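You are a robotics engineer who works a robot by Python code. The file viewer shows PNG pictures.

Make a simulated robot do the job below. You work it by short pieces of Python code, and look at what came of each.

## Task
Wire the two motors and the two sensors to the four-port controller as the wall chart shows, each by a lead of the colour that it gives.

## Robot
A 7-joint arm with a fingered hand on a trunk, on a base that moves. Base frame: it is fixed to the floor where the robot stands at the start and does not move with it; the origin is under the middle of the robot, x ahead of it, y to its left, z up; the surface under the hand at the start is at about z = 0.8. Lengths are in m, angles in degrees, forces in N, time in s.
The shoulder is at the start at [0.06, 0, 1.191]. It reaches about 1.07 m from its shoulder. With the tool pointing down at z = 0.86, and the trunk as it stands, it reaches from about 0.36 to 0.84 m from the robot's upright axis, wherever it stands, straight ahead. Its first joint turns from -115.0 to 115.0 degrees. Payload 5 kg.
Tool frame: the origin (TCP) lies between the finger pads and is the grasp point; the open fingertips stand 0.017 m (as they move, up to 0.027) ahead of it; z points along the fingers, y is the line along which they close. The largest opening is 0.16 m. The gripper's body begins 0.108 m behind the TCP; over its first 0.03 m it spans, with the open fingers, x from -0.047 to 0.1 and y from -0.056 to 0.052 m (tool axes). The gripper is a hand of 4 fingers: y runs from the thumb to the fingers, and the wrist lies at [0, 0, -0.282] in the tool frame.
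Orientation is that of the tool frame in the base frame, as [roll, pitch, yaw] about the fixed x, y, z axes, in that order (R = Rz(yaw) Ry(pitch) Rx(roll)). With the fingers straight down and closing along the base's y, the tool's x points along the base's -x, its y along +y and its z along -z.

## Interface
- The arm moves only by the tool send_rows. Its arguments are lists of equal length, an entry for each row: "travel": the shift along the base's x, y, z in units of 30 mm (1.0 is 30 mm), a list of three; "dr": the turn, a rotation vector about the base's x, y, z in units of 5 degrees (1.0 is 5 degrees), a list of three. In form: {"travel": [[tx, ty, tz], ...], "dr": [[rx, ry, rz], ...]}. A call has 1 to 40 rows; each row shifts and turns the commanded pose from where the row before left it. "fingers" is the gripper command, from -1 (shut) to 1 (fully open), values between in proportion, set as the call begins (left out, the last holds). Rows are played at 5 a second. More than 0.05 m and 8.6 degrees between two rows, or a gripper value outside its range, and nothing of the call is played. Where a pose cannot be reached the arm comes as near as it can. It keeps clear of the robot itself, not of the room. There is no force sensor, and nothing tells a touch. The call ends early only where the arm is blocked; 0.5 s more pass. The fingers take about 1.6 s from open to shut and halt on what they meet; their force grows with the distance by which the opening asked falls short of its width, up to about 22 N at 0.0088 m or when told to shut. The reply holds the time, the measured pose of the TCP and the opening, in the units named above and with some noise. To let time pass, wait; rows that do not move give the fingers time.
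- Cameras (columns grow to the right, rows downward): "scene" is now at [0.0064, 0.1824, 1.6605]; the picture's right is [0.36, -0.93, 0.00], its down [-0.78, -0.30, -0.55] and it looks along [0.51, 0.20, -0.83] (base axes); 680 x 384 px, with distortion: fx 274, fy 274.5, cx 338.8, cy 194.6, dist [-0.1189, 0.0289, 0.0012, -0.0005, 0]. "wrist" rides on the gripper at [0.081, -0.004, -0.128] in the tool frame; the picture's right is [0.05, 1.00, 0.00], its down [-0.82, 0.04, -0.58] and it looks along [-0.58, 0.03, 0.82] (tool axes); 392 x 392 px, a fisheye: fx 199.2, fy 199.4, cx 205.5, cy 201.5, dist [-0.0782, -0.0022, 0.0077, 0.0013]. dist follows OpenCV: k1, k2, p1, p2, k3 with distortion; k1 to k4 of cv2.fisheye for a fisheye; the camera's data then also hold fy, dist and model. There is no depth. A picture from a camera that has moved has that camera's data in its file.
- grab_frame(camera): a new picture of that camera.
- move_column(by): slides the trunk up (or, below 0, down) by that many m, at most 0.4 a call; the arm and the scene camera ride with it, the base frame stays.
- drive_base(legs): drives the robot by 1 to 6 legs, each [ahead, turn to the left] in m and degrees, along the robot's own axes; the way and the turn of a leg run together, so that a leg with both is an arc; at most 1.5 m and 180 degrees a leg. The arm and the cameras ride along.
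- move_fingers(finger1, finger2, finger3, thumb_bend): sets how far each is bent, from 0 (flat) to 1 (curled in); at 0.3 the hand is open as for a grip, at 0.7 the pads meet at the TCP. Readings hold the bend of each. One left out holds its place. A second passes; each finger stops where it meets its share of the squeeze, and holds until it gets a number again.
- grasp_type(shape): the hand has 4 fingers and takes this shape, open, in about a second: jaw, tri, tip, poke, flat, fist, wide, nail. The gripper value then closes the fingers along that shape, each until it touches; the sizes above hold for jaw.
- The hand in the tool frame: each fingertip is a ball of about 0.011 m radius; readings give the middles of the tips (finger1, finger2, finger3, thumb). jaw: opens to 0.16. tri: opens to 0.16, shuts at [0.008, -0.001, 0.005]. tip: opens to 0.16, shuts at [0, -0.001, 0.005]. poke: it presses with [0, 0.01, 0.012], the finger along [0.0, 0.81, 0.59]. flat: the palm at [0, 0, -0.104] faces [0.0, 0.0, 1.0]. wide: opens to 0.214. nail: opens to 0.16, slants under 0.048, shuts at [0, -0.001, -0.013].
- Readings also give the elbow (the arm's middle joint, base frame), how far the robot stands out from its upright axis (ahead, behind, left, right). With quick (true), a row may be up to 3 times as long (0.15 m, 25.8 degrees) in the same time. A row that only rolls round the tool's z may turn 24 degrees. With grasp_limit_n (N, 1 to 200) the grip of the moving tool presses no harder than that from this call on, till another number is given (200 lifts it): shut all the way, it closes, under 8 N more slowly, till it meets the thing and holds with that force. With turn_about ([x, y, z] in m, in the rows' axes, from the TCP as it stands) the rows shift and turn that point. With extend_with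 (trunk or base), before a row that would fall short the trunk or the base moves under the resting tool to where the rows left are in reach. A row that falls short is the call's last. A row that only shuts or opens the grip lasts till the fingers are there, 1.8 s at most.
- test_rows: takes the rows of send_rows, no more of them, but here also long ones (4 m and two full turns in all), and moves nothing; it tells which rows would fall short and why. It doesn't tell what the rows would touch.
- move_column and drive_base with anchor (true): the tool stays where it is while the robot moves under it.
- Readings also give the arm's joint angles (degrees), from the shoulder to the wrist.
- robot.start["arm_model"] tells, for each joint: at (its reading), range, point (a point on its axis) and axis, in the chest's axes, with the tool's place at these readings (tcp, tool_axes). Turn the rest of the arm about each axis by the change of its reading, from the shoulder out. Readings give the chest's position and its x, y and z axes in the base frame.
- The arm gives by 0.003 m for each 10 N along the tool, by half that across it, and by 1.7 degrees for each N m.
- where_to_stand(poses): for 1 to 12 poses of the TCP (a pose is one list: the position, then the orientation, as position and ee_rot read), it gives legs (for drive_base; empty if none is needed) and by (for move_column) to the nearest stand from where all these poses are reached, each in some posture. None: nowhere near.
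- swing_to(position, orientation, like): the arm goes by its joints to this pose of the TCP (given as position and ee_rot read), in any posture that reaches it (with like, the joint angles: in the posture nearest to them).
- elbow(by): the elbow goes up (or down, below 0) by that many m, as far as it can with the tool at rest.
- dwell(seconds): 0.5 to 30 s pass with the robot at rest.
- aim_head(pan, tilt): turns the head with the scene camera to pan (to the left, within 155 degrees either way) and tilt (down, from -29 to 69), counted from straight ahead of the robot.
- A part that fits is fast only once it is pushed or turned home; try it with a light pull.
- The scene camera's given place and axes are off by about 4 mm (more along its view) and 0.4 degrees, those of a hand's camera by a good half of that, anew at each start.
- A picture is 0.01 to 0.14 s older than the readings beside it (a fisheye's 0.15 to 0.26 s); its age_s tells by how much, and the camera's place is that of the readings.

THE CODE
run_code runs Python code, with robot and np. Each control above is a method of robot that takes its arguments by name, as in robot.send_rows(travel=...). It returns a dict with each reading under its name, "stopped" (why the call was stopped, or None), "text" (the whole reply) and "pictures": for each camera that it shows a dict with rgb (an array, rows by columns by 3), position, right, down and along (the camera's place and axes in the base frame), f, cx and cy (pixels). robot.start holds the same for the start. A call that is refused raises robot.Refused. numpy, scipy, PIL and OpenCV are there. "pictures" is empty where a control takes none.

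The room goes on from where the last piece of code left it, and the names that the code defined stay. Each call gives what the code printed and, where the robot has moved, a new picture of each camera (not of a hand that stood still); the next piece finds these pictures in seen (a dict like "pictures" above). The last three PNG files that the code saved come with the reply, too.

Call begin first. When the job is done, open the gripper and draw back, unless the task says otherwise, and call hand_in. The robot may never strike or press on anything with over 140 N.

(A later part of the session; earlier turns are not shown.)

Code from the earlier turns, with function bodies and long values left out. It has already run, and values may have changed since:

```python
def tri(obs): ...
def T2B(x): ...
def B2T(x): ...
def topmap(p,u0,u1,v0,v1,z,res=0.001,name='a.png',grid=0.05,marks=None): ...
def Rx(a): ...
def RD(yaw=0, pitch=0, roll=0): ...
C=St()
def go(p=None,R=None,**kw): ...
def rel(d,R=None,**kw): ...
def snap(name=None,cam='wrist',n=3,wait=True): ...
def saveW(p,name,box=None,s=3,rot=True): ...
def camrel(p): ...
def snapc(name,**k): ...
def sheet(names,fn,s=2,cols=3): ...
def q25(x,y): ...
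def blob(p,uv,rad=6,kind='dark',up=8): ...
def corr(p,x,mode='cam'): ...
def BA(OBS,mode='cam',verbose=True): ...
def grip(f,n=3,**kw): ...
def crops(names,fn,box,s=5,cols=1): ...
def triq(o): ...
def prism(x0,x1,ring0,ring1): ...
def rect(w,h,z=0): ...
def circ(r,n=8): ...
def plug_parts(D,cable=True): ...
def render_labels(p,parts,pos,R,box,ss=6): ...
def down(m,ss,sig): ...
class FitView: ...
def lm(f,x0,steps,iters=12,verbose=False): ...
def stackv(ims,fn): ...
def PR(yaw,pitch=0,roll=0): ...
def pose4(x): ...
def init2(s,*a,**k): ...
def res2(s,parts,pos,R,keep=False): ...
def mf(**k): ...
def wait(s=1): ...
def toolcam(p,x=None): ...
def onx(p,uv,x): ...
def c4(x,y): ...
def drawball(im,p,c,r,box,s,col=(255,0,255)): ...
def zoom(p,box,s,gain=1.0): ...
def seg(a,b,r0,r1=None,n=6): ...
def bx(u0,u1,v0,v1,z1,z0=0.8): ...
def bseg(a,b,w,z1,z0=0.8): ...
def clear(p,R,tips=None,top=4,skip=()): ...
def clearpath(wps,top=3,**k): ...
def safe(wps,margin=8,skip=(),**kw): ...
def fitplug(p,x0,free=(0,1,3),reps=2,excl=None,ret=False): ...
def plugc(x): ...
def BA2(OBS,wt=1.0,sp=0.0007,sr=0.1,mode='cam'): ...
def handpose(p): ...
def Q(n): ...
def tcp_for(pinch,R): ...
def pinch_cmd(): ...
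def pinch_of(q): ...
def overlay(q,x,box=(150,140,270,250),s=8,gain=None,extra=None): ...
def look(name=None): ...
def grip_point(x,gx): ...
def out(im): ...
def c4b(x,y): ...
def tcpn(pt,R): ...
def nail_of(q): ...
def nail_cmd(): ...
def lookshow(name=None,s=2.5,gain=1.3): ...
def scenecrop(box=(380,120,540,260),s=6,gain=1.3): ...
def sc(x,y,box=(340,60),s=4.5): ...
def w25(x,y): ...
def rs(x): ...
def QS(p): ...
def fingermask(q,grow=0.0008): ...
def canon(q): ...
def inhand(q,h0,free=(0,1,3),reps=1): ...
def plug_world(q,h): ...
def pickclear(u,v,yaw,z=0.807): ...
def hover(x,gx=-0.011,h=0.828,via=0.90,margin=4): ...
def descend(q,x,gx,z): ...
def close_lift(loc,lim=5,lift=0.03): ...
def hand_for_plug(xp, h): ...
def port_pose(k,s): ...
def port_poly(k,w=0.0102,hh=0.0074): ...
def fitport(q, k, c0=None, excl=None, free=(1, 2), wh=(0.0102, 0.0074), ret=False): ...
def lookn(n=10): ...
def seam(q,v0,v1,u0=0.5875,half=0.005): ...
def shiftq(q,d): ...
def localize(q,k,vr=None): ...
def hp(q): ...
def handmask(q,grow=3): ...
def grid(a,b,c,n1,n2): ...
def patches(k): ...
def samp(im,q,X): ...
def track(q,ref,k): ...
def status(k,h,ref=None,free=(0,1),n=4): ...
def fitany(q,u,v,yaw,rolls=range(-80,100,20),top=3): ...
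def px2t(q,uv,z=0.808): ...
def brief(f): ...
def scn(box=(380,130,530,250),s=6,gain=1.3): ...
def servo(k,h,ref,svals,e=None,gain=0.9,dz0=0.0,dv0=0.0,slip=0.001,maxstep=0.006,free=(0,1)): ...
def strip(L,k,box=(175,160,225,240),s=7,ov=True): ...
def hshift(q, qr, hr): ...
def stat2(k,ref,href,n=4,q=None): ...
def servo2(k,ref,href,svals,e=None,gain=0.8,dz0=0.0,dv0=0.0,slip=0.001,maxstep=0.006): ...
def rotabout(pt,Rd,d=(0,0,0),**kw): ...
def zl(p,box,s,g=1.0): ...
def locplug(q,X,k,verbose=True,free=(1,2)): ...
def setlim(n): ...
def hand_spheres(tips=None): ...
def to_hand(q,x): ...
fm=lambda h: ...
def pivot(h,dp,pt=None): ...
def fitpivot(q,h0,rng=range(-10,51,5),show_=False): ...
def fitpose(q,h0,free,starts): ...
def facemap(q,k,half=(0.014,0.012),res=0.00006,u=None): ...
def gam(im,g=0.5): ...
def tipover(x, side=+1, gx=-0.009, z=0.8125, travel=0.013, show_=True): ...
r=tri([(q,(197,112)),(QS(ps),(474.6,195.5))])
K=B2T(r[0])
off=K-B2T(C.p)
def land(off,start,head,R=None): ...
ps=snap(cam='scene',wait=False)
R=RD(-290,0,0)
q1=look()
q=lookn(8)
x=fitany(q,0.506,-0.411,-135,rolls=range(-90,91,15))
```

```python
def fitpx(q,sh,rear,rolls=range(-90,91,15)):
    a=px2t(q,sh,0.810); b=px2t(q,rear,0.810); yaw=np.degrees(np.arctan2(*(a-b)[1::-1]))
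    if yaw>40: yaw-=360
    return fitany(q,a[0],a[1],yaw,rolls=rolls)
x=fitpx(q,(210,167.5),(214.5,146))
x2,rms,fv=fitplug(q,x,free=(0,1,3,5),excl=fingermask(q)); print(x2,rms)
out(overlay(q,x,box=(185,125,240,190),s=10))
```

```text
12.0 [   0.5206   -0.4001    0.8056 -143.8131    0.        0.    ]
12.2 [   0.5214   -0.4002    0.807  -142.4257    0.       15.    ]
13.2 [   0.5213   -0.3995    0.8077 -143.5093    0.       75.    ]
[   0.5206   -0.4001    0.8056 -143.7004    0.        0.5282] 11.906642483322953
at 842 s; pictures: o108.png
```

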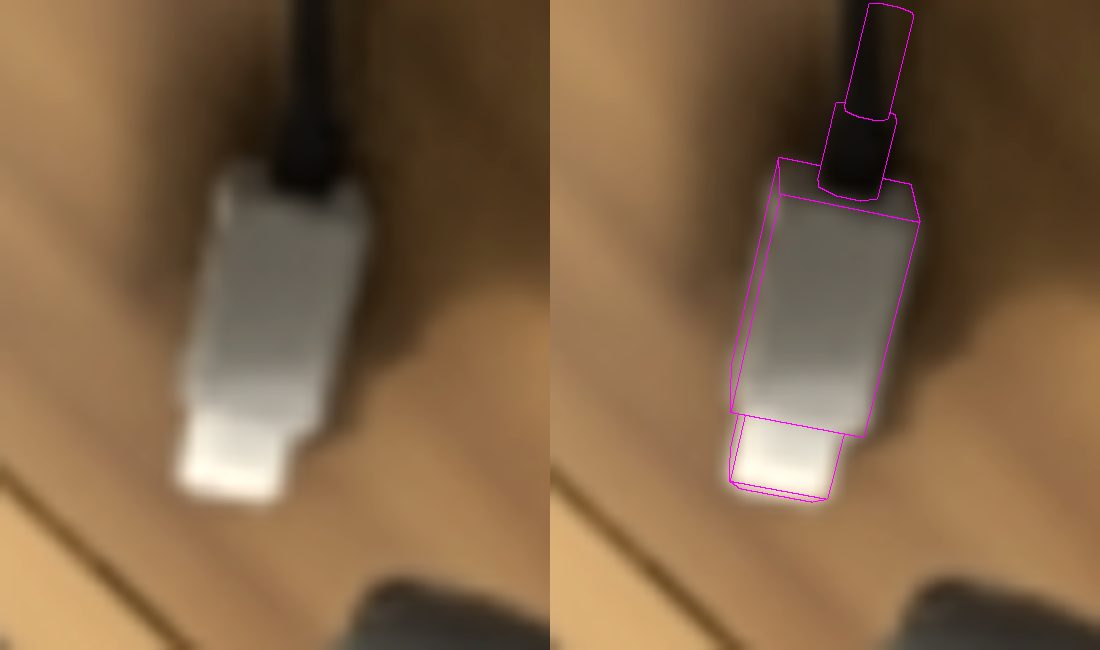

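```python
def pick(x,gx=-0.016,z=0.8055,via=None):
    if abs(C.last['grip_width']-0.0165)>0.002: grip(-0.79,3)
    g=grip_point(x,gx); print('pickclear',clear(np.r_[g[:2],z],RD(x[3],0),skip=('table','plate'),top=2))
    q,x=hover(x,gx=gx,h=0.826,via=via,margin=2)
    q,x,loc=descend(q,x,gx,z)
    if abs(q['hand'][0][2]-z)>0.0007: rel([0,0,z-q['hand'][0][2]],verbose=False)
    h,q1,q2=close_lift(loc)
    return h,q1,q2
h,q1,q2=pick(x)
```

```text
f -0.79 w 0.018 bend [0.03, 0.71, 0.01, 0.57] tips [[0.0294, 0.1226, -0.0117], [0.0002, 0.0187, -0.0115], [-0.0298, 0.1252, -0.0152], [-0.0009, -0.0219, -0.0146]] 
pickclear [(47.0, 'f1', 'LOADlab'), (47.2, 'f1', 'LOAD')]
clear [(23.0, 'f2tip', 'table'), (24.1, 'thtip', 'table')]
t 843.9 uvz [ 0.532  -0.3839  0.829 ] ypr [-143.9   -0.    -0.4] cmd [ 0.5338 -0.3911  0.826 ] w 0.018 J [1.6, 51.9, -6.7, 90.9, -2.7, 44.1, -0.2] stop None
plug [   0.5195   -0.4007    0.8056 -144.591     0.        0.    ] rms 8.984975485058296
nail at [ 0.5329 -0.392   0.8047] want [ 0.5329 -0.3918  0.8055] plug [   0.5197   -0.4014    0.8056 -143.7448] in hand [16.2532 -0.5579  0.9325] hand ypr [-144.2794   -0.0711   -0.304 ]
f -1 w 0.0067 bend [0.12, 0.73, 0.2, 0.59] tips [[0.0301, 0.1111, -0.0048], [-0.0002, 0.0125, -0.0117], [-0.03, 0.1027, 0.0009], [-0.0002, -0.0159, -0.0141]] 
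after close [ 0.5333 -0.3924  0.8073] [-144.3507   -0.0597   -0.0088] 0.0067
t 852.5 uvz [ 0.5345 -0.3923  0.8359] ypr [-144.3   -0.    -0.1] cmd [ 0.5345 -0.4002  0.8326] w 0.0063 J [2.1, 51.8, -6.9, 89.9, -3.0, 45.3, -0.6] stop None
[[0.0301, 0.1111, -0.0048], [-0.0002, 0.0125, -0.0117], [-0.0294, 0.1019, 0.0012], [-0.0002, -0.0159, -0.0141]] 0.0063
in hand [15.6 -1.2 -1.7  0.7  0.   0. ] 19.6
in hand [15.7 -1.3 -1.7 -0.9  0.   0. ] 24.0
at 853 s; pictures: scene, wrist, o109.png
```

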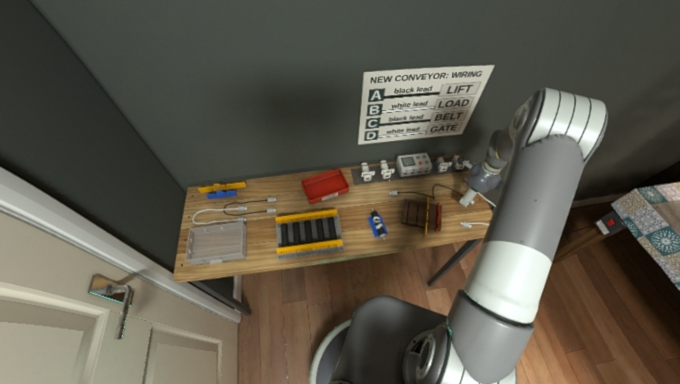

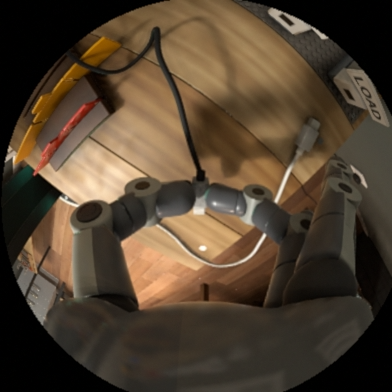

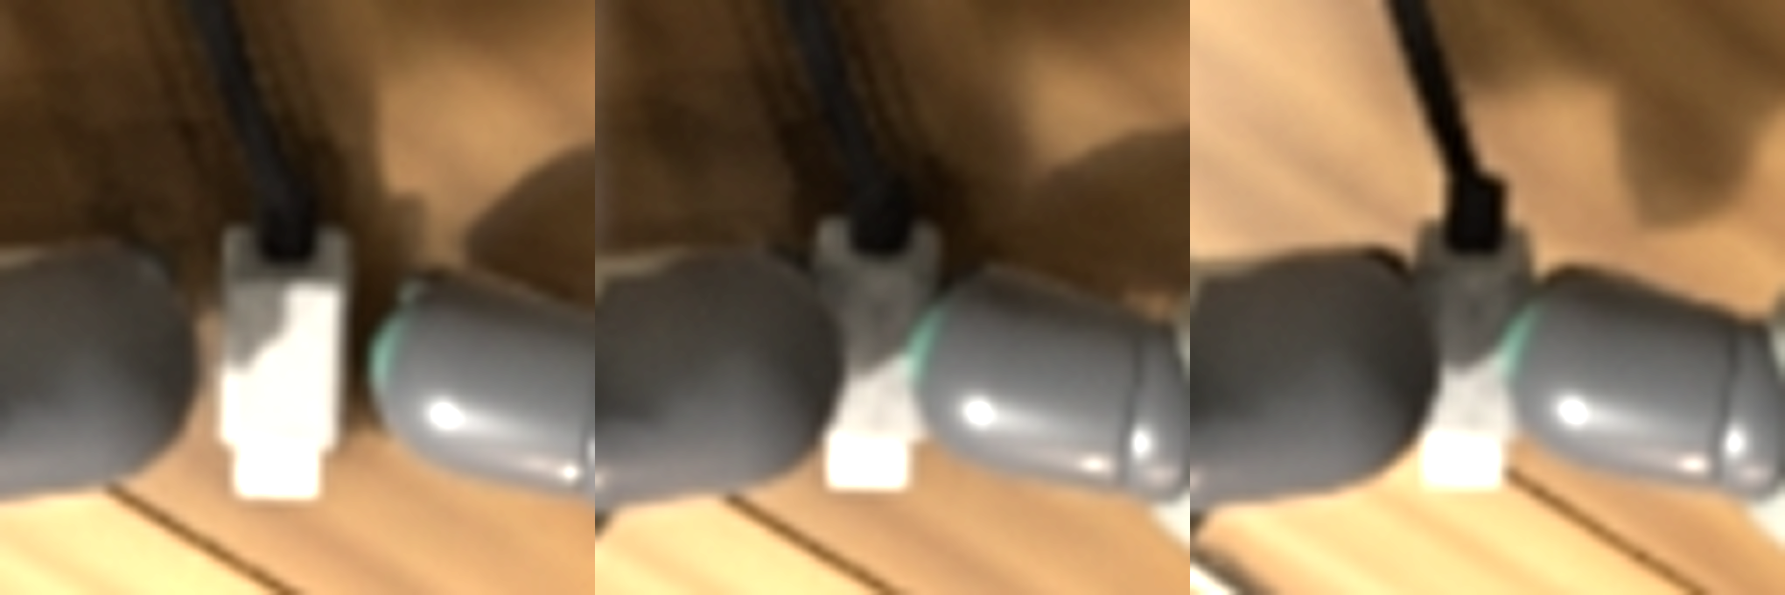

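```python
hN=h.copy(); hN[3]=0; HN=(q2,hN)
safe([([0.545,-0.37,0.92],None,0.01),([0.59,-0.27,1.03],RD(-100,0,0),0.012),([0.60,-0.19,1.12],RD(-50,0,0),0.012),([0.60,-0.19,1.23],RD(-20,0,0),0.012),([0.52,-0.40,1.23],RD(20,0,0),0.014)],margin=4,dstep=7); wait(2)
q=look(); ps=snap(cam='scene',wait=False); print(C.last['grip_width'],C.last['fingertips'][1::2])
out(np.hstack([zoom(q,(120,60,280,220),5,1.2),zoom(ps,(420,100,580,260),5,1.2)]))
```

```text
clear [(32.8, 'f3', 'table'), (37.1, 'f1', 'table')]
t 866.2 uvz [ 0.5216 -0.3927  1.2349] ypr [20.1 -0.   0.1] cmd [ 0.52 -0.4   1.23] w 0.0052 J [21.8, 26.0, 21.1, 72.3, -40.1, 100.3, -172.7] stop None
w 0.0052 bend [0.13, 0.73, 0.23, 0.6] tips [[0.0301, 0.1111, -0.0048], [-0.0002, 0.0125, -0.0117], [-0.0301, 0.0997, 0.0012], [-0.0002, -0.0159, -0.0141]]
0.0052 [[-0.0002, 0.0125, -0.0117], [-0.0002, -0.0159, -0.0141]]
at 871 s; pictures: scene, wrist, o110.png
```

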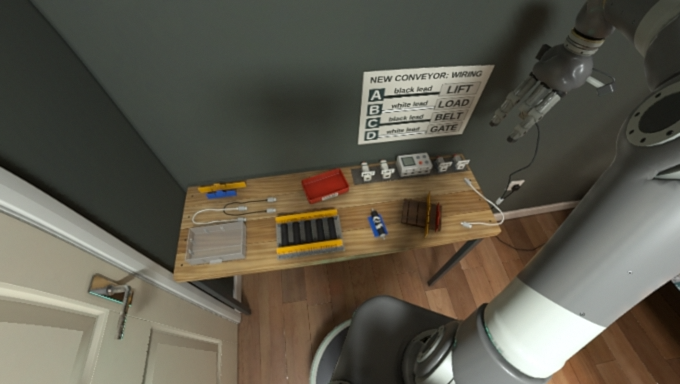

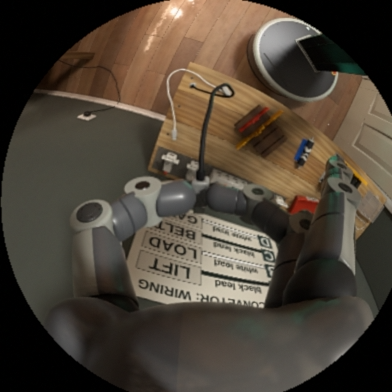

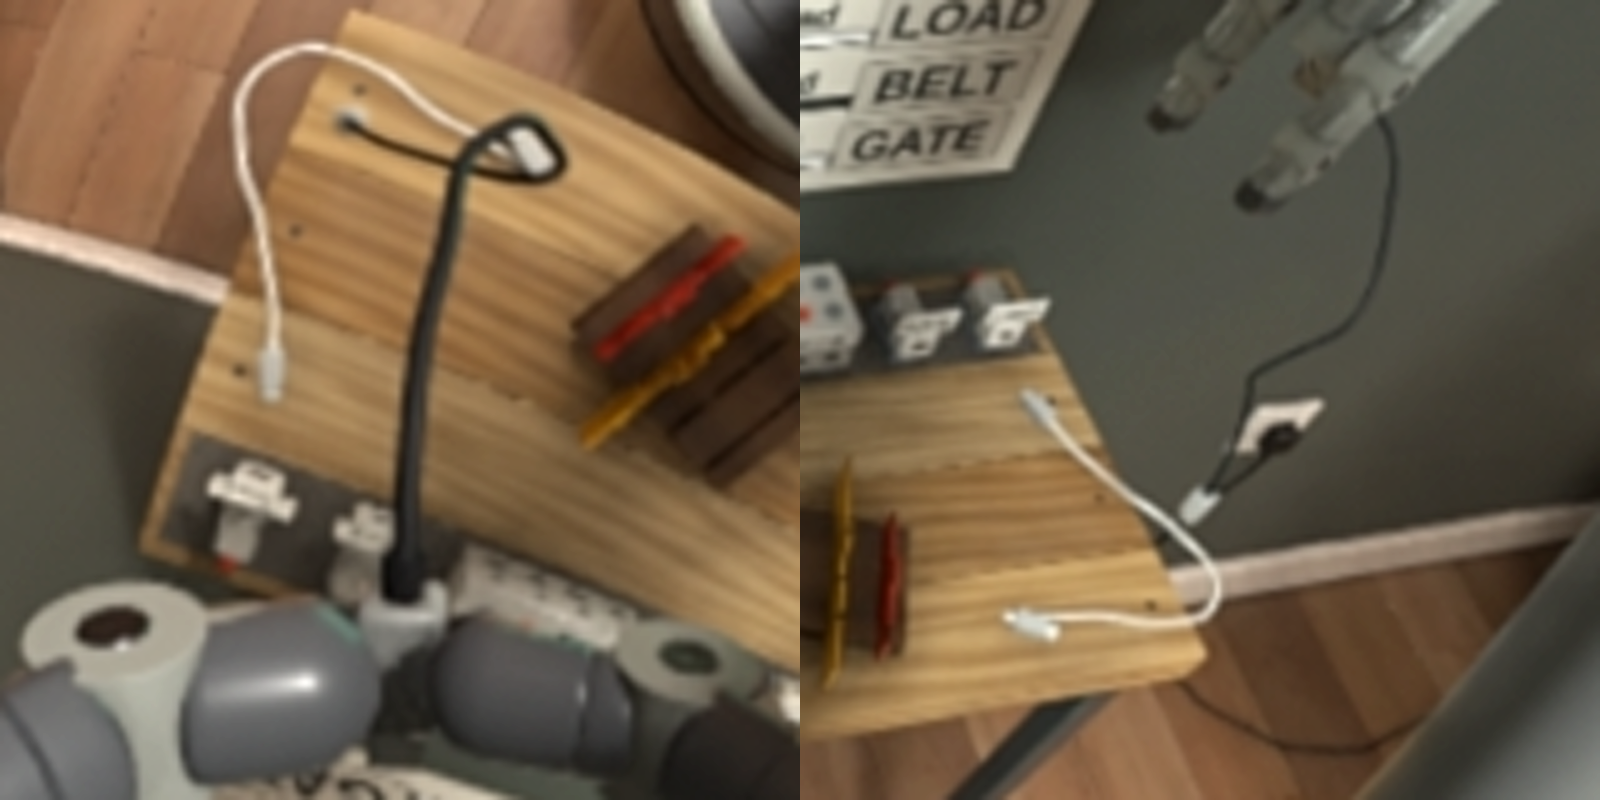

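```python
r=tri([(q,(189.6,83.6)),(QS(ps),(499.6,201))]); K=B2T(r[0]); off=K-B2T(C.p); print(K,off,r[1])
land(off,[0.50,-0.415],35)
print(B2T(C.p))
tp,Rp=hand_for_plug(port_pose('BELT',-0.012),hN)
safe([([0.645,-0.25,1.0],RD(20,0,0),0.01),([0.65,-0.16,0.93],RD(15,0,0),0.01),([0.645,-0.08,0.895],RD(5,0,0),0.008),(tp+[-0.003,-0.004,0.04],Rp,0.008)],margin=4)
q=look(); ps=snap(cam='scene',wait=False)
out(np.hstack([zoom(q,(0,40,260,240),4,1.2),zoom(ps,(360,130,520,250),800/120,1.2)]))
```

```text
[ 0.4643 -0.4501  0.9117] [-0.0557 -0.0501 -0.3183] [array([0.1, 0.4]), array([0.2, 0.2])]
clear [(154.5, 'body', 'wall'), (161.3, 'wrist', 'wall')]
t 876.1 uvz [ 0.5548 -0.3597  1.1444] ypr [20.  -0.1 -0.2] cmd [ 0.5557 -0.3649  1.141 ] w 0.0052 J [18.5, 29.3, 22.2, 80.7, -36.2, 85.8, -160.4] stop None
w 0.0052 bend [0.13, 0.73, 0.23, 0.6] tips [[0.0301, 0.1111, -0.0048], [-0.0002, 0.0125, -0.0117], [-0.0301, 0.0997, 0.0012], [-0.0002, -0.0159, -0.0141]]
clear [(84.8, 'body', 'wall'), (91.7, 'wrist', 'wall')]
t 882.5 uvz [ 0.6257 -0.3111  1.0785] ypr [20.  -0.1 -0.1] cmd [ 0.6253 -0.3162  1.073 ] w 0.0052 J [10.2, 38.1, 22.2, 76.8, -37.6, 80.4, -149.7] stop None
[ 0.6253 -0.3162  1.073 ]
clear [(32.1, 'f3', 'BELTlab'), (33.3, 'thtip', 'BELTlab')]
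t 890.8 uvz [ 0.64   -0.0432  0.8838] ypr [ 0.1 -0.2 -0.2] cmd [ 0.6393 -0.0497  0.8778] w 0.0052 J [-15.8, 46.4, 17.7, 94.1, -32.3, 49.7, -90.5] stop None
at 891 s; pictures: scene, wrist, o111.png
```

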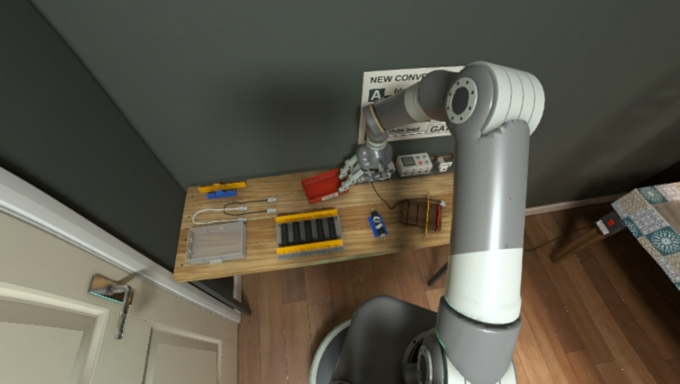

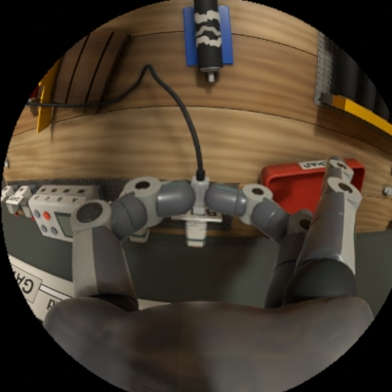

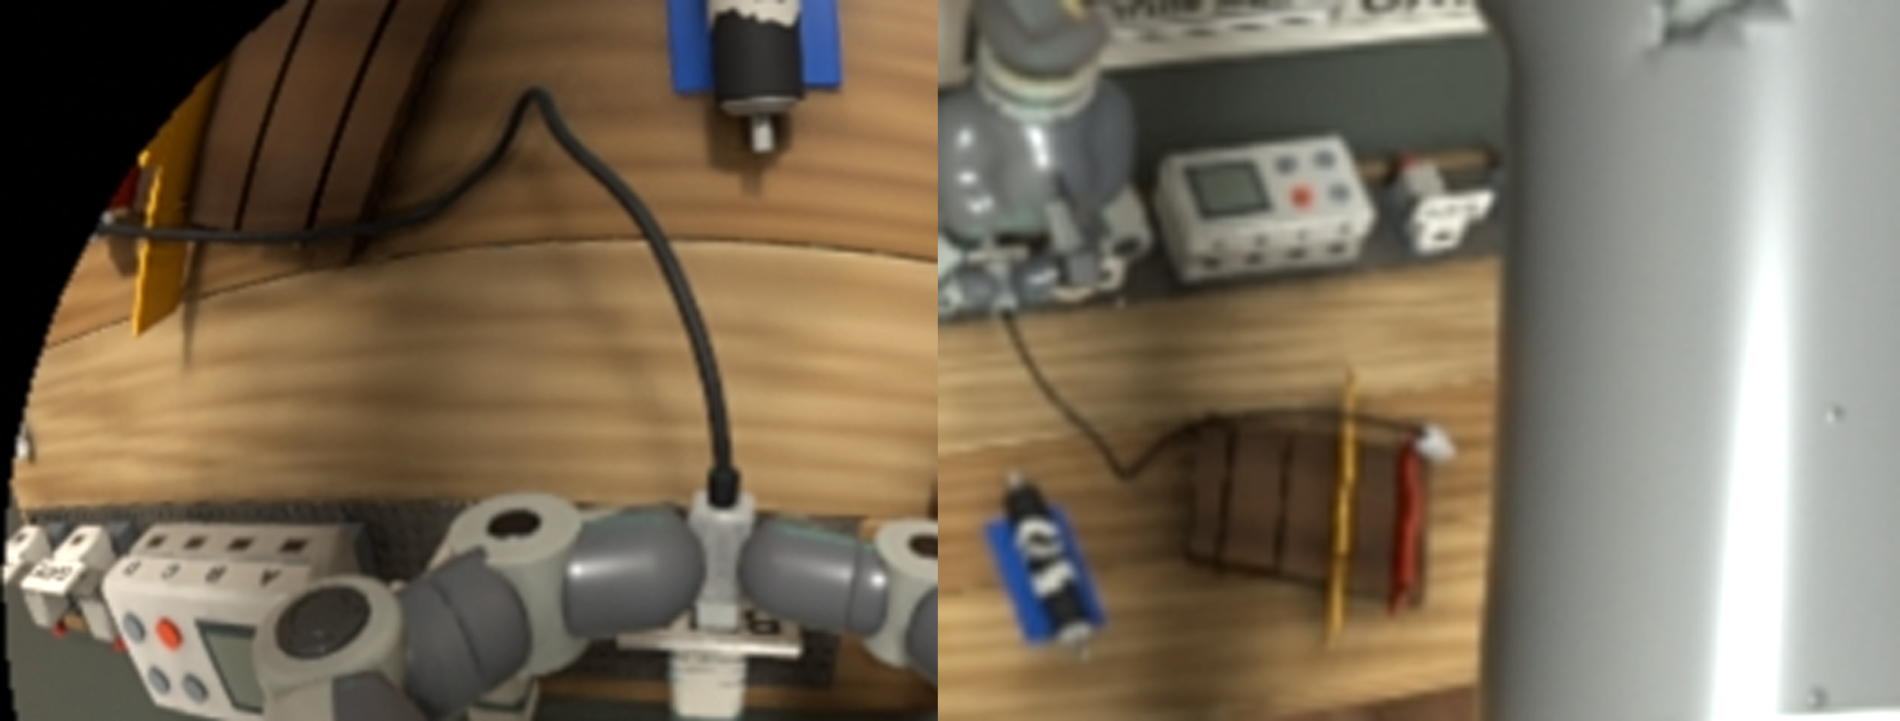

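```python
grip(-1,2,grasp_limit_n=9)
safe([(tp+[-0.004,-0.004,0.012],Rp,0.006),(tp+[-0.004,-0.004,-0.003],None,0.004),(tp+[0,-0.004,-0.003],None,0.002)],margin=1)
q=lookn(8); REF=localize(q,'BELT')
hN[0]=0.016
h,rms,fv=inhand(q,hN,free=(1,2,3),reps=2); print(fm(h),rms,C.last['fingertips'][1::2])
h[3]=np.clip(h[3],-1.2,1.2)
HREF=(q,h)
L=servo2('BELT',REF,HREF,[-0.009,-0.006,-0.004,-0.002],gain=0.9)
out(strip([(REF,h,0)]+L[-3:],'BELT'))
```

```text
f -1 w 0.0048 bend [0.16, 0.73, 0.25, 0.6] tips [[0.0298, 0.1068, -0.0011], [-0.0002, 0.0125, -0.0117], [-0.0305, 0.0953, 0.0039], [0.0001, -0.0162, -0.0127]] 
clear [(1.1, 'f3', 'trayR'), (8.8, 'f3', 'trayN')]
t 895.0 uvz [ 0.6425 -0.0419  0.8401] ypr [ 0.1 -0.2 -0.2] cmd [ 0.6423 -0.0497  0.8348] w 0.0048 J [-16.7, 51.1, 16.6, 92.8, -32.7, 45.8, -88.2] stop None
localize d [-0.3  -0.02  0.83] seam sd 0.06
[16.  -1.  -2.9 -0.1  0.   0. ] 9.0438412634154 [[-0.0002, 0.0125, -0.0117], [0.0001, -0.0162, -0.0127]]
s -11.7 dv 3.4 dz 1.5 | h [16. -1.] 1.0 | lag [0.  7.  5.9] | trk [-0.3 -0.1  0.8] 0.4 w 0.0048
s -8.5 dv 0.3 dz 1.3 | h [16. -1.] 3.0 | lag [0.5 7.  7. ] | trk [0.2 0.2 0.7] 6.6 w 0.0048
s -5.9 dv -0.2 dz -0.6 | h [16. -1.] 2.7 | lag [0.6 6.7 6.2] | trk [-0.   0.9  1. ] 7.1 w 0.0048
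s -3.9 dv 0.6 dz -0.8 | h [16.1 -1. ] 2.6 | lag [0.7 7.3 5.5] | trk [ 0.2 -0.6  0.4] 7.2 w 0.0048
s -2.1 dv -0.7 dz 0.0 | h [16.  -1.1] 2.4 | lag [0.6 6.6 5.6] | trk [ 0.4 -0.4  1.2] 6.0 w 0.0048
at 901 s; pictures: scene, wrist, o112.png
```

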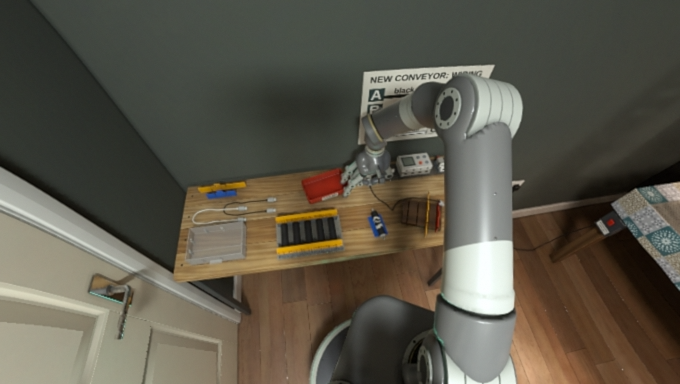

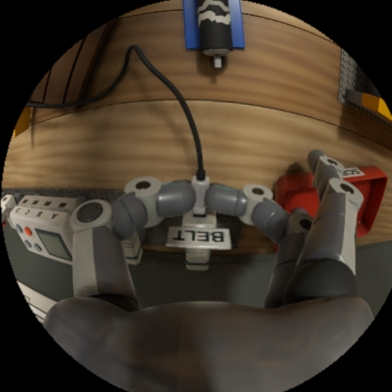

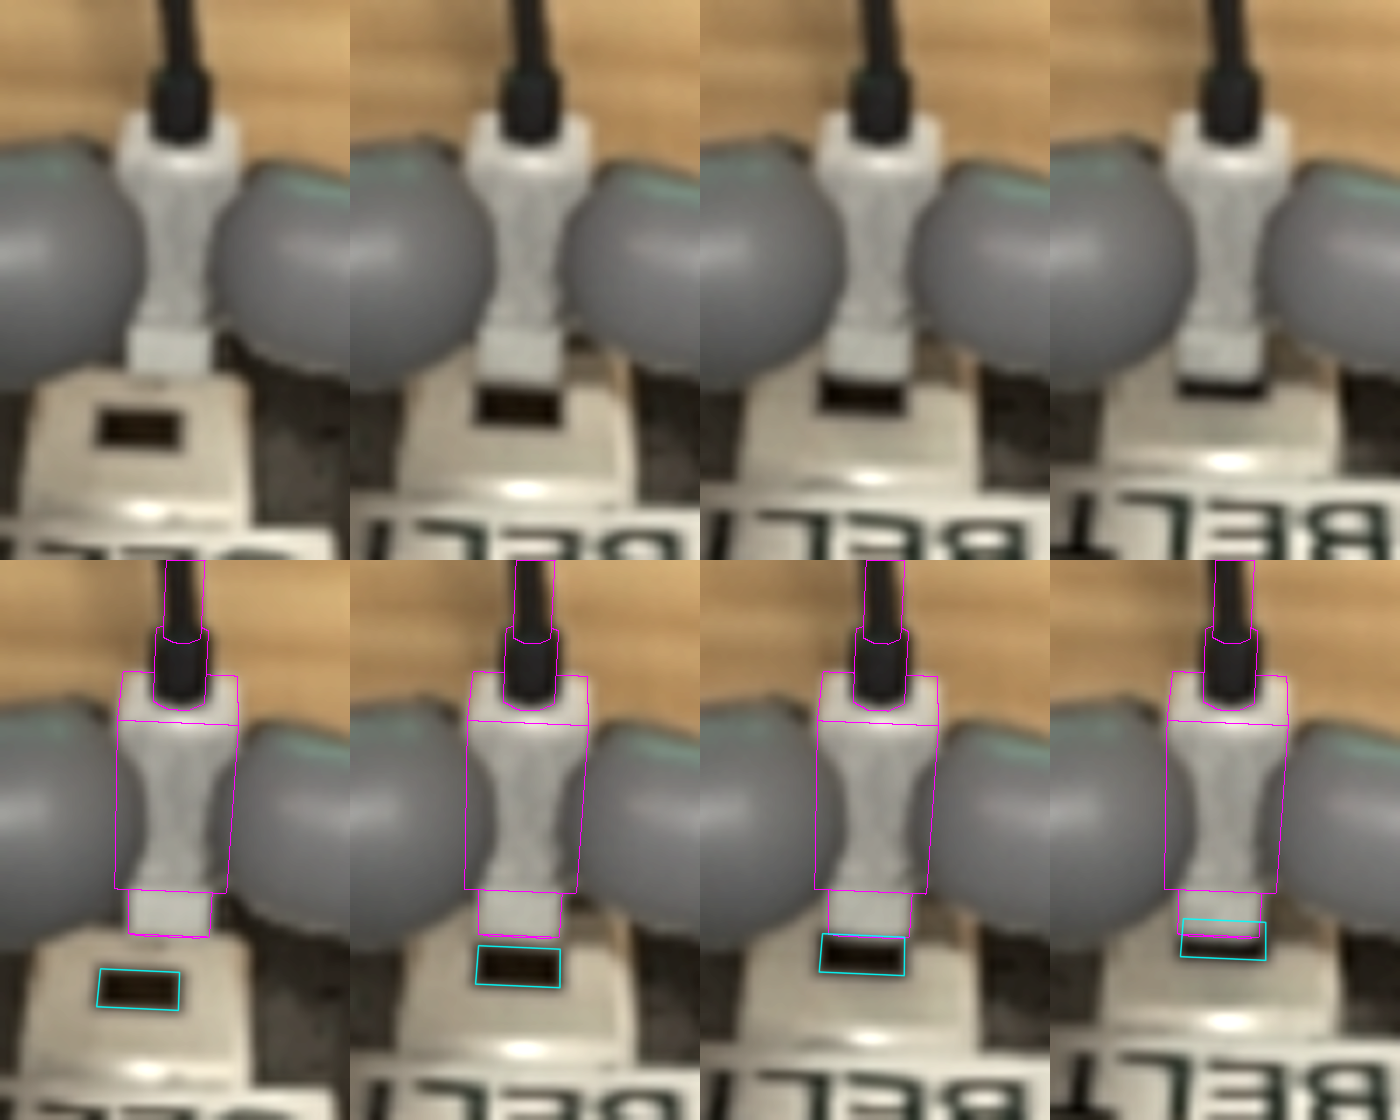

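```python
def resync(q):
    C.p=T2B(q['hand'][0]).copy()
resync(L[-1][0])
L=servo2('BELT',REF,HREF,[-0.0005,0.001,0.0025,0.004,0.005,0.0055,0.0055],maxstep=0.0016,gain=0.5,slip=0.001)
if L[-1][2][0]>0.0036:
    grip(-0.85,3); L.append(stat2('BELT',REF,HREF))
out(strip(L[-5:],'BELT',s=6))
```

```text
s -2.2 dv -0.7 dz 0.0 | h [16.  -1.1] 2.3 | lag [-0.1  0.  -0. ] | trk [ 0.4 -0.4  1.2] 5.9 w 0.0048
s -1.1 dv -0.7 dz -0.1 | h [16. -1.] 2.8 | lag [-0.6 -0.4 -0.1] | trk [-0.7  0.3  0.8] 5.5 w 0.0048
s 0.7 dv -0.9 dz -0.3 | h [16. -1.] 1.7 | lag [-0.3 -0.9 -0.4] | trk [0.4 0.  0.9] 5.3 w 0.0048
s 2.3 dv -0.3 dz 0.5 | h [15.7 -1.1] 4.5 | lag [-0.1 -0.7  0.3] | trk [-0.5 -0.5  0.6] 5.2 w 0.0044
s 3.4 dv -0.3 dz 0.6 | h [15.7 -1.1] 4.2 | lag [-0.5 -0.8  0.6] | trk [-0.2 -0.4  0.8] 5.3 w 0.0044
s 3.4 dv -0.3 dz 0.1 | h [14. -1.] 3.3 | lag [-0.4 -0.8  0.4] | trk [0.1 0.  0.7] 5.5 w 0.0044
slip
at 907 s; pictures: scene, wrist, o113.png
```

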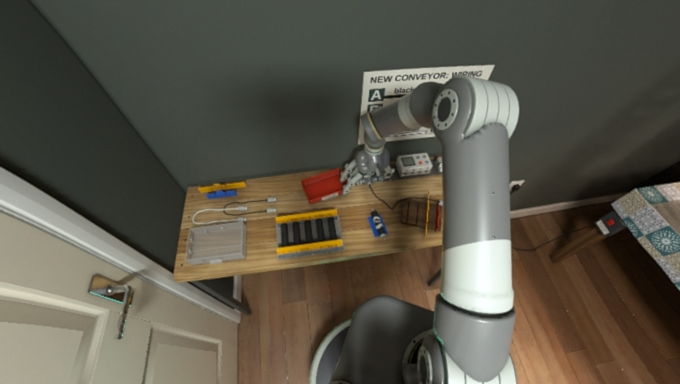

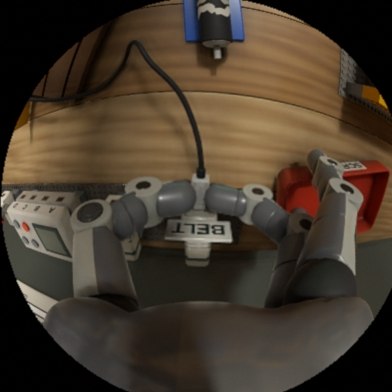

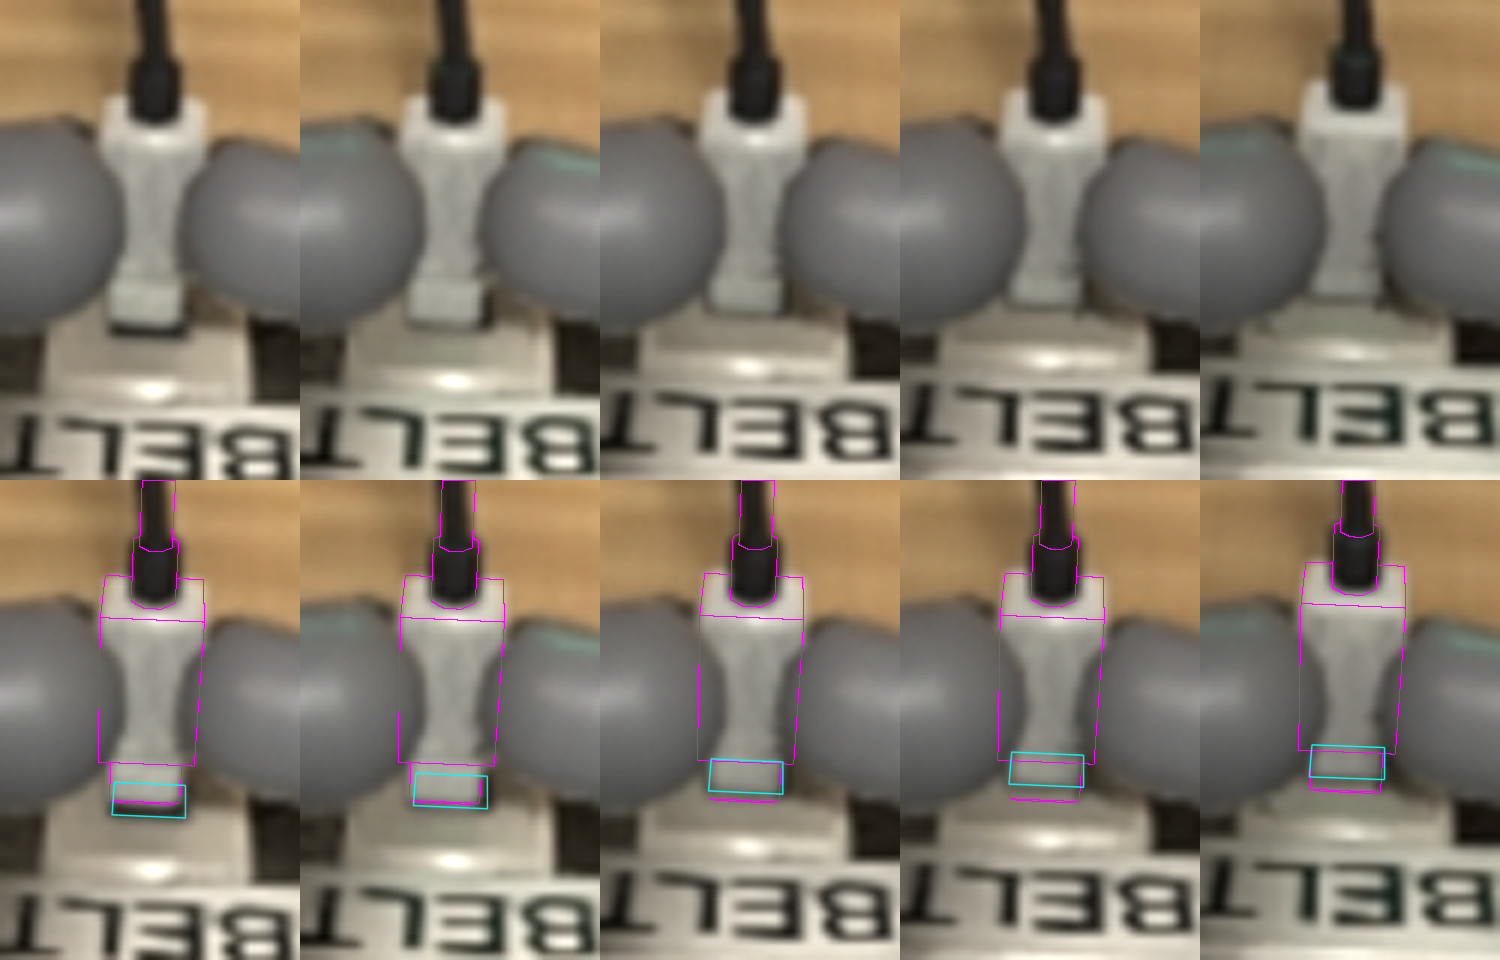

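```python
grip(-1,2,grasp_limit_n=12)
rel([0.0012,0.0002,-0.0004],verbose=False); L=[stat2('BELT',REF,HREF)]
q,h2,e=L[-1]; pt=q['hand'][0]+np.array([h2[0]+0.007,h2[1],h2[2]])
for nm,Rd in (('roll+4',Rx(4)),('roll-4',Rx(-8)),('roll0',Rx(4))):
    rotabout(pt,Rd,d=(0.0003,0,0),dstep=4); pt=pt+[0.0003,0,0]; print(nm,end=' '); L.append(stat2('BELT',REF,HREF))
    if L[-1][2][0]>0.0052 or L[-1][1][0]<0.011: break
out(strip(L,'BELT',s=7))
```

```text
f -1 w 0.0046 bend [0.27, 0.73, 0.27, 0.6] tips [[0.0299, 0.095, 0.0037], [-0.0002, 0.0125, -0.0117], [-0.0301, 0.0939, 0.0056], [0.0001, -0.0162, -0.0127]] 
s 3.5 dv -0.2 dz -0.0 | h [14. -1.] 3.9 | lag [-1.6 -0.9  0.7] | trk [0.1 0.  0.6] 5.4 w 0.0046
roll+4 s 3.6 dv -0.1 dz 0.0 | h [14. -1.] 3.1 | lag [-1.7 -1.1  0.6] | trk [0.2 0.6 0.3] 6.5 w 0.0039
roll-4 s 3.9 dv -0.1 dz -0.1 | h [13.9 -1.1] 3.6 | lag [-1.6 -0.8  0.7] | trk [ 0.3 -0.4  0.6] 5.8 w 0.0041
roll0 s 4.1 dv -0.1 dz -0.2 | h [13.9 -1.1] 2.6 | lag [-1.7 -0.8  0.5] | trk [ 0.2 -0.8  0.7] 5.5 w 0.0042
at 912 s; pictures: scene, wrist, o114.png
```

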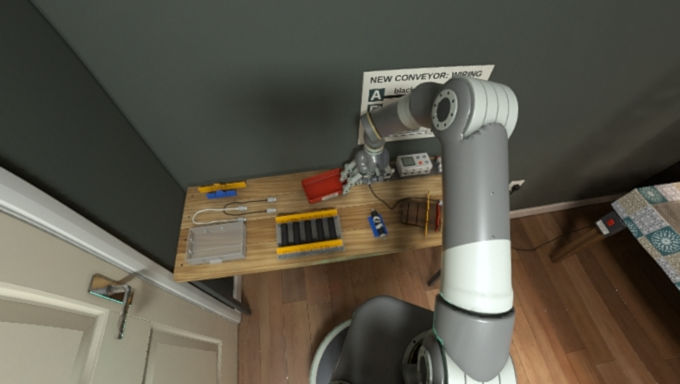

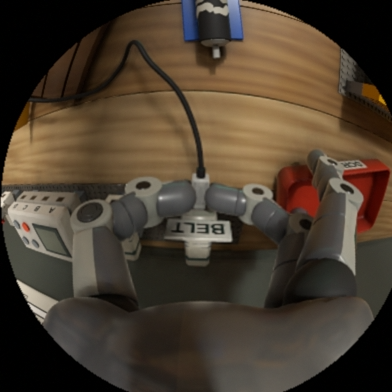

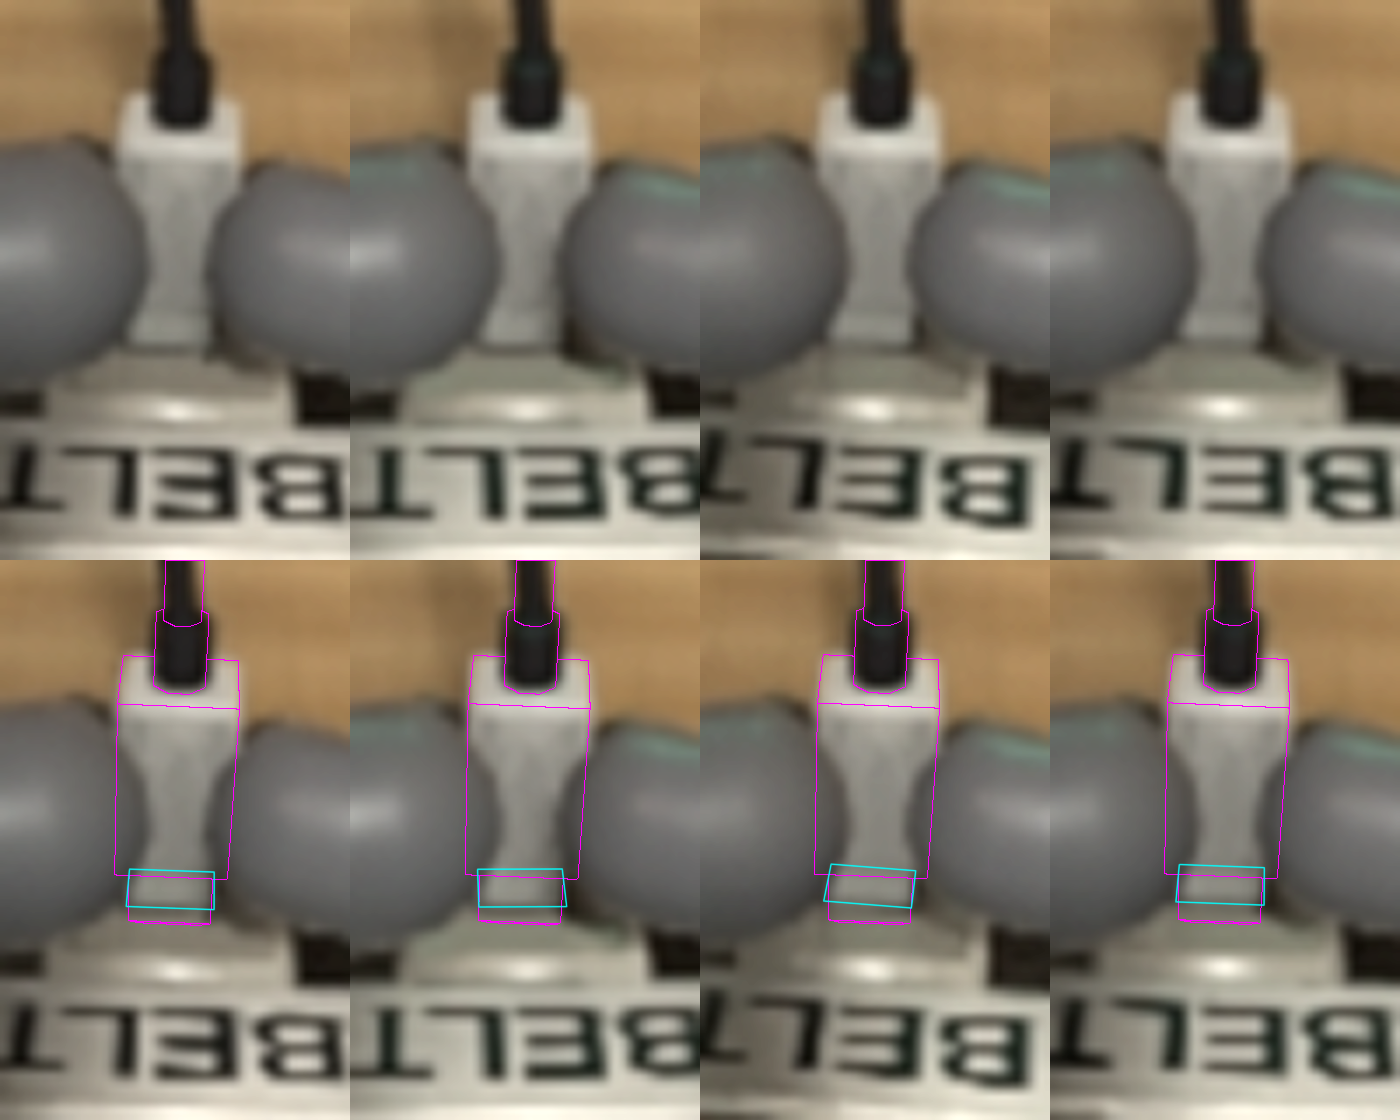

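```python
rel([0.0006,0,0],verbose=False); L=[stat2('BELT',REF,HREF)]
rel([-0.0008,0,0],verbose=False)
grip(-0.85,3); L.append(stat2('BELT',REF,HREF)); wait(1.5); L.append(stat2('BELT',REF,HREF))
out(strip(L,'BELT',box=(170,150,230,230),s=6))
```

```text
s 4.5 dv -0.2 dz -0.1 | h [13.9 -1. ] 3.2 | lag [-1.9 -0.9  0.6] | trk [0.4 0.1 0.5] 5.6 w 0.0042
f -0.85 w 0.0119 bend [0.01, 0.72, 0.02, 0.58] tips [[0.0299, 0.1252, -0.0146], [0.0003, 0.0156, -0.0116], [-0.0301, 0.1237, -0.015], [0.0001, -0.0188, -0.0145]] 
s 4.4 dv -0.2 dz -0.1 | h [13.8 -1.1] 3.2 | lag [-1.1 -0.8  0.6] | trk [0.3 0.1 0.6] 5.6 w 0.0119
w 0.0119 bend [0.01, 0.72, 0.01, 0.58] tips [[0.0299, 0.1252, -0.0146], [0.0003, 0.0156, -0.0116], [-0.0308, 0.1255, -0.015], [0.0001, -0.0188, -0.0145]]
s 4.4 dv -0.2 dz -0.2 | h [13.7 -1.1] 3.4 | lag [-1.  -0.8  0.5] | trk [0.3 0.2 0.6] 5.6 w 0.0119
at 917 s; pictures: scene, wrist, o115.png
```

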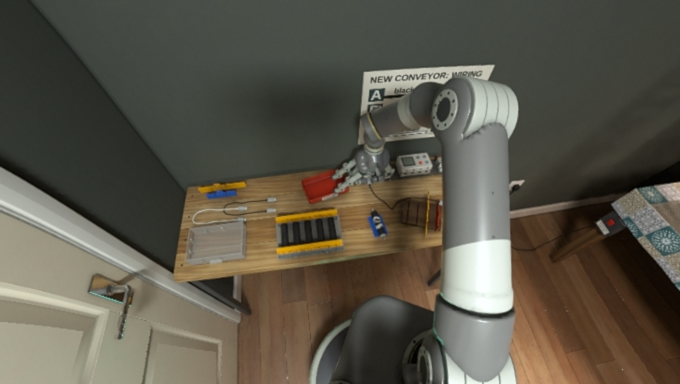

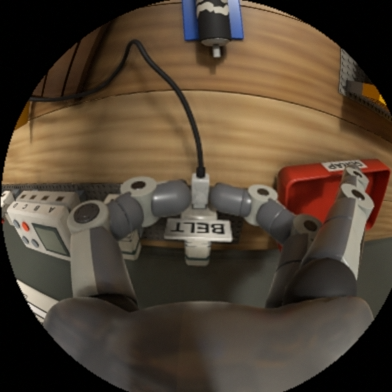

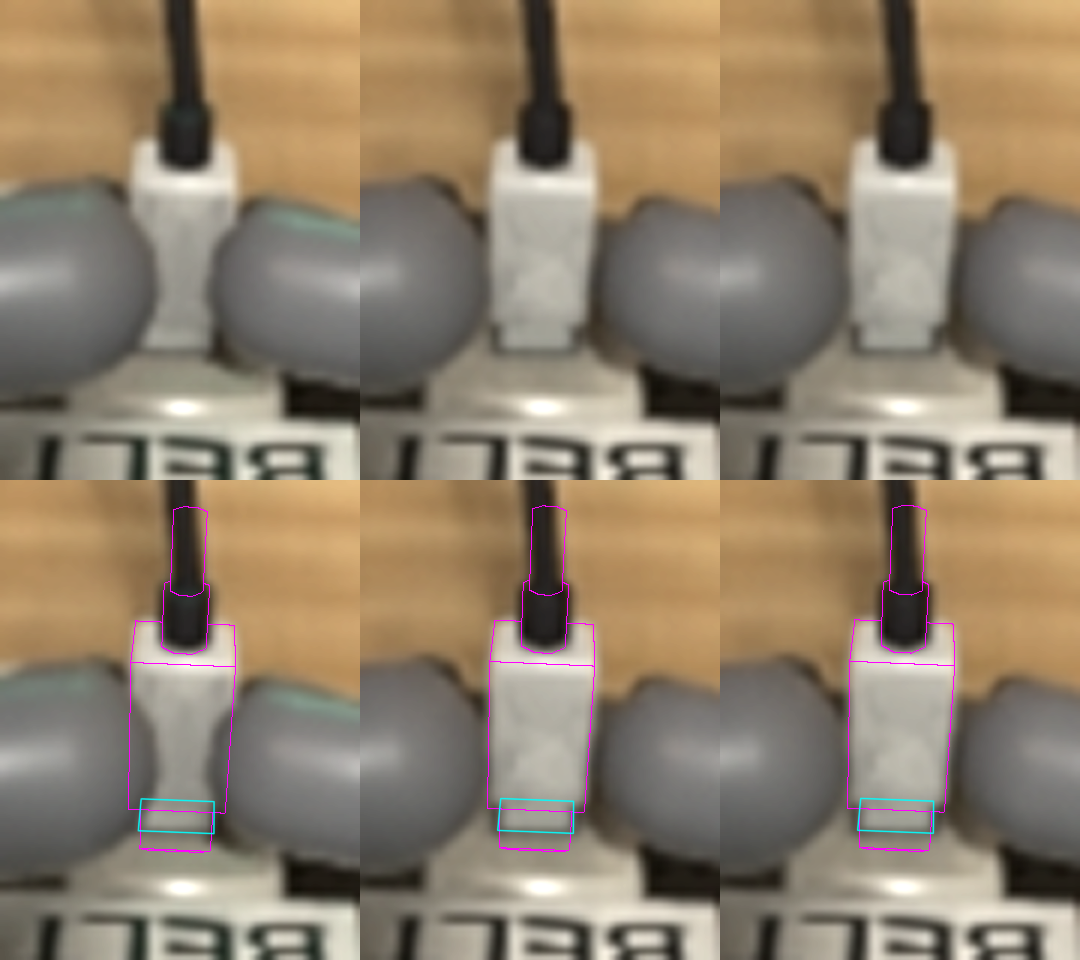

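```python
RH=RD(-0.3,22,0)
def to_ball():
    grip(-0.78,2); rel([-0.003,0,0.022],step=0.005,verbose=False)
    safe([([0.61,-0.047,0.925],RH,0.01)],margin=2,dstep=5)
    C.last=robot.grasp_type(shape='tip'); grip(-0.72,4,grasp_limit_n=16)
    mf(finger3=1.0,finger2=0.64,thumb_bend=0.64,finger1=0.0)
    for i in range(8):
        C.last=robot.dwell(seconds=2.5)
        if C.last['bend'][2]>=0.995: break
    print('curled after',i,C.last['bend'],C.last['fingertips'])
def down_to(X,k,gx,dy=0.0):
    pin=X[:3]+[gx,dy,0]; resync(look())
    safe([(tcp_for(pin+[-0.02,0,0.06],RH),RH,0.008),(tcp_for(pin+[-0.008,0,0.025],RH),RH,0.005)],margin=3,dstep=4)
    q=lookn(6); qq=locplug(q,X,k,free=(0,1),verbose=False)
    for off in ([-0.003,0,0.009],[-0.001,0,0.002],[0,0,0]):
        d=pin+off-pinch_of(qq); rel(d,step=0.003,verbose=False)
        q=lookn(8); qq=locplug(q,X,k,free=(0,1)); print(np.round((pinch_of(qq)-pin)*1e3,1))
    return qq
XF=port_pose('BELT',0.0044)
to_ball(); q0=down_to(XF,'BELT',-0.018)
out(overlay(q0,XF,box=(165,150,245,225),s=8))
```

```text
f -0.78 w 0.0155 bend [0.01, 0.71, 0.01, 0.57] tips [[0.0299, 0.1252, -0.0146], [0.0002, 0.0204, -0.0113], [-0.0308, 0.1255, -0.015], [-0.0006, -0.0216, -0.0129]] 
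clear [(17.2, 'thtip', 'BELTlab'), (18.1, 'th', 'BELTlab')]
t 921.4 uvz [ 0.6104 -0.047   0.9246] ypr [-0.3 21.8 -0. ] cmd [ 0.61  -0.047  0.925] w 0.0155 J [-18.6, 29.8, 10.6, 120.9, -30.6, 10.3, -68.6] stop None
f -0.72 w 0.0237 bend [0.02, 0.65, 0.02, 0.64] tips [[0.0299, 0.1252, -0.0146], [-0.0002, 0.0215, 0.006], [-0.0306, 0.1239, -0.0152], [-0.0005, -0.0242, 0.0042]] 
{'finger3': 1.0, 'finger2': 0.64, 'thumb_bend': 0.64, 'finger1': 0.0} w 0.1406 bend [0.0, 0.64, 0.27, 0.64] tips [[0.0299, 0.1254, -0.0172], [0.0001, 0.0221, 0.0064], [-0.0301, 0.0943, 0.004], [0.0004, -0.0251, 0.0044]] 
curled after 3 [0.0, 0.64, 1.0, 0.64] [[0.0299, 0.1254, -0.0172], [0.0001, 0.0221, 0.0064], [-0.0299, -0.026, -0.0533], [0.0004, -0.0251, 0.0044]]
clear [(20.7, 'thtip', 'BELTlab'), (21.4, 'f2tip', 'BELTlab')]
t 940.7 uvz [ 0.6463 -0.0461  0.8666] ypr [-0.3 21.8 -0. ] cmd [ 0.6463 -0.0466  0.8662] w 0.1406 J [-23.2, 40.0, 5.8, 113.6, -31.0, 6.2, -65.5] stop None
locplug d [-0.8 -0.   0.1] e [-0.6 -0.   0. ] seam -0.9 rms 9.9
[-1.8 -0.8  8.9]
locplug d [-0.1 -0.4 -0.1] e [-0.2 -0.4  0. ] seam -0.2 rms 8.6
[-1.9 -0.8  1.5]
locplug d [ 0.1 -1.1 -0.1] e [-0.1 -1.2  0. ] seam 0.1 rms 8.2
[-0.4  0.6 -0.3]
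at 946 s; pictures: scene, wrist, o116.png
```

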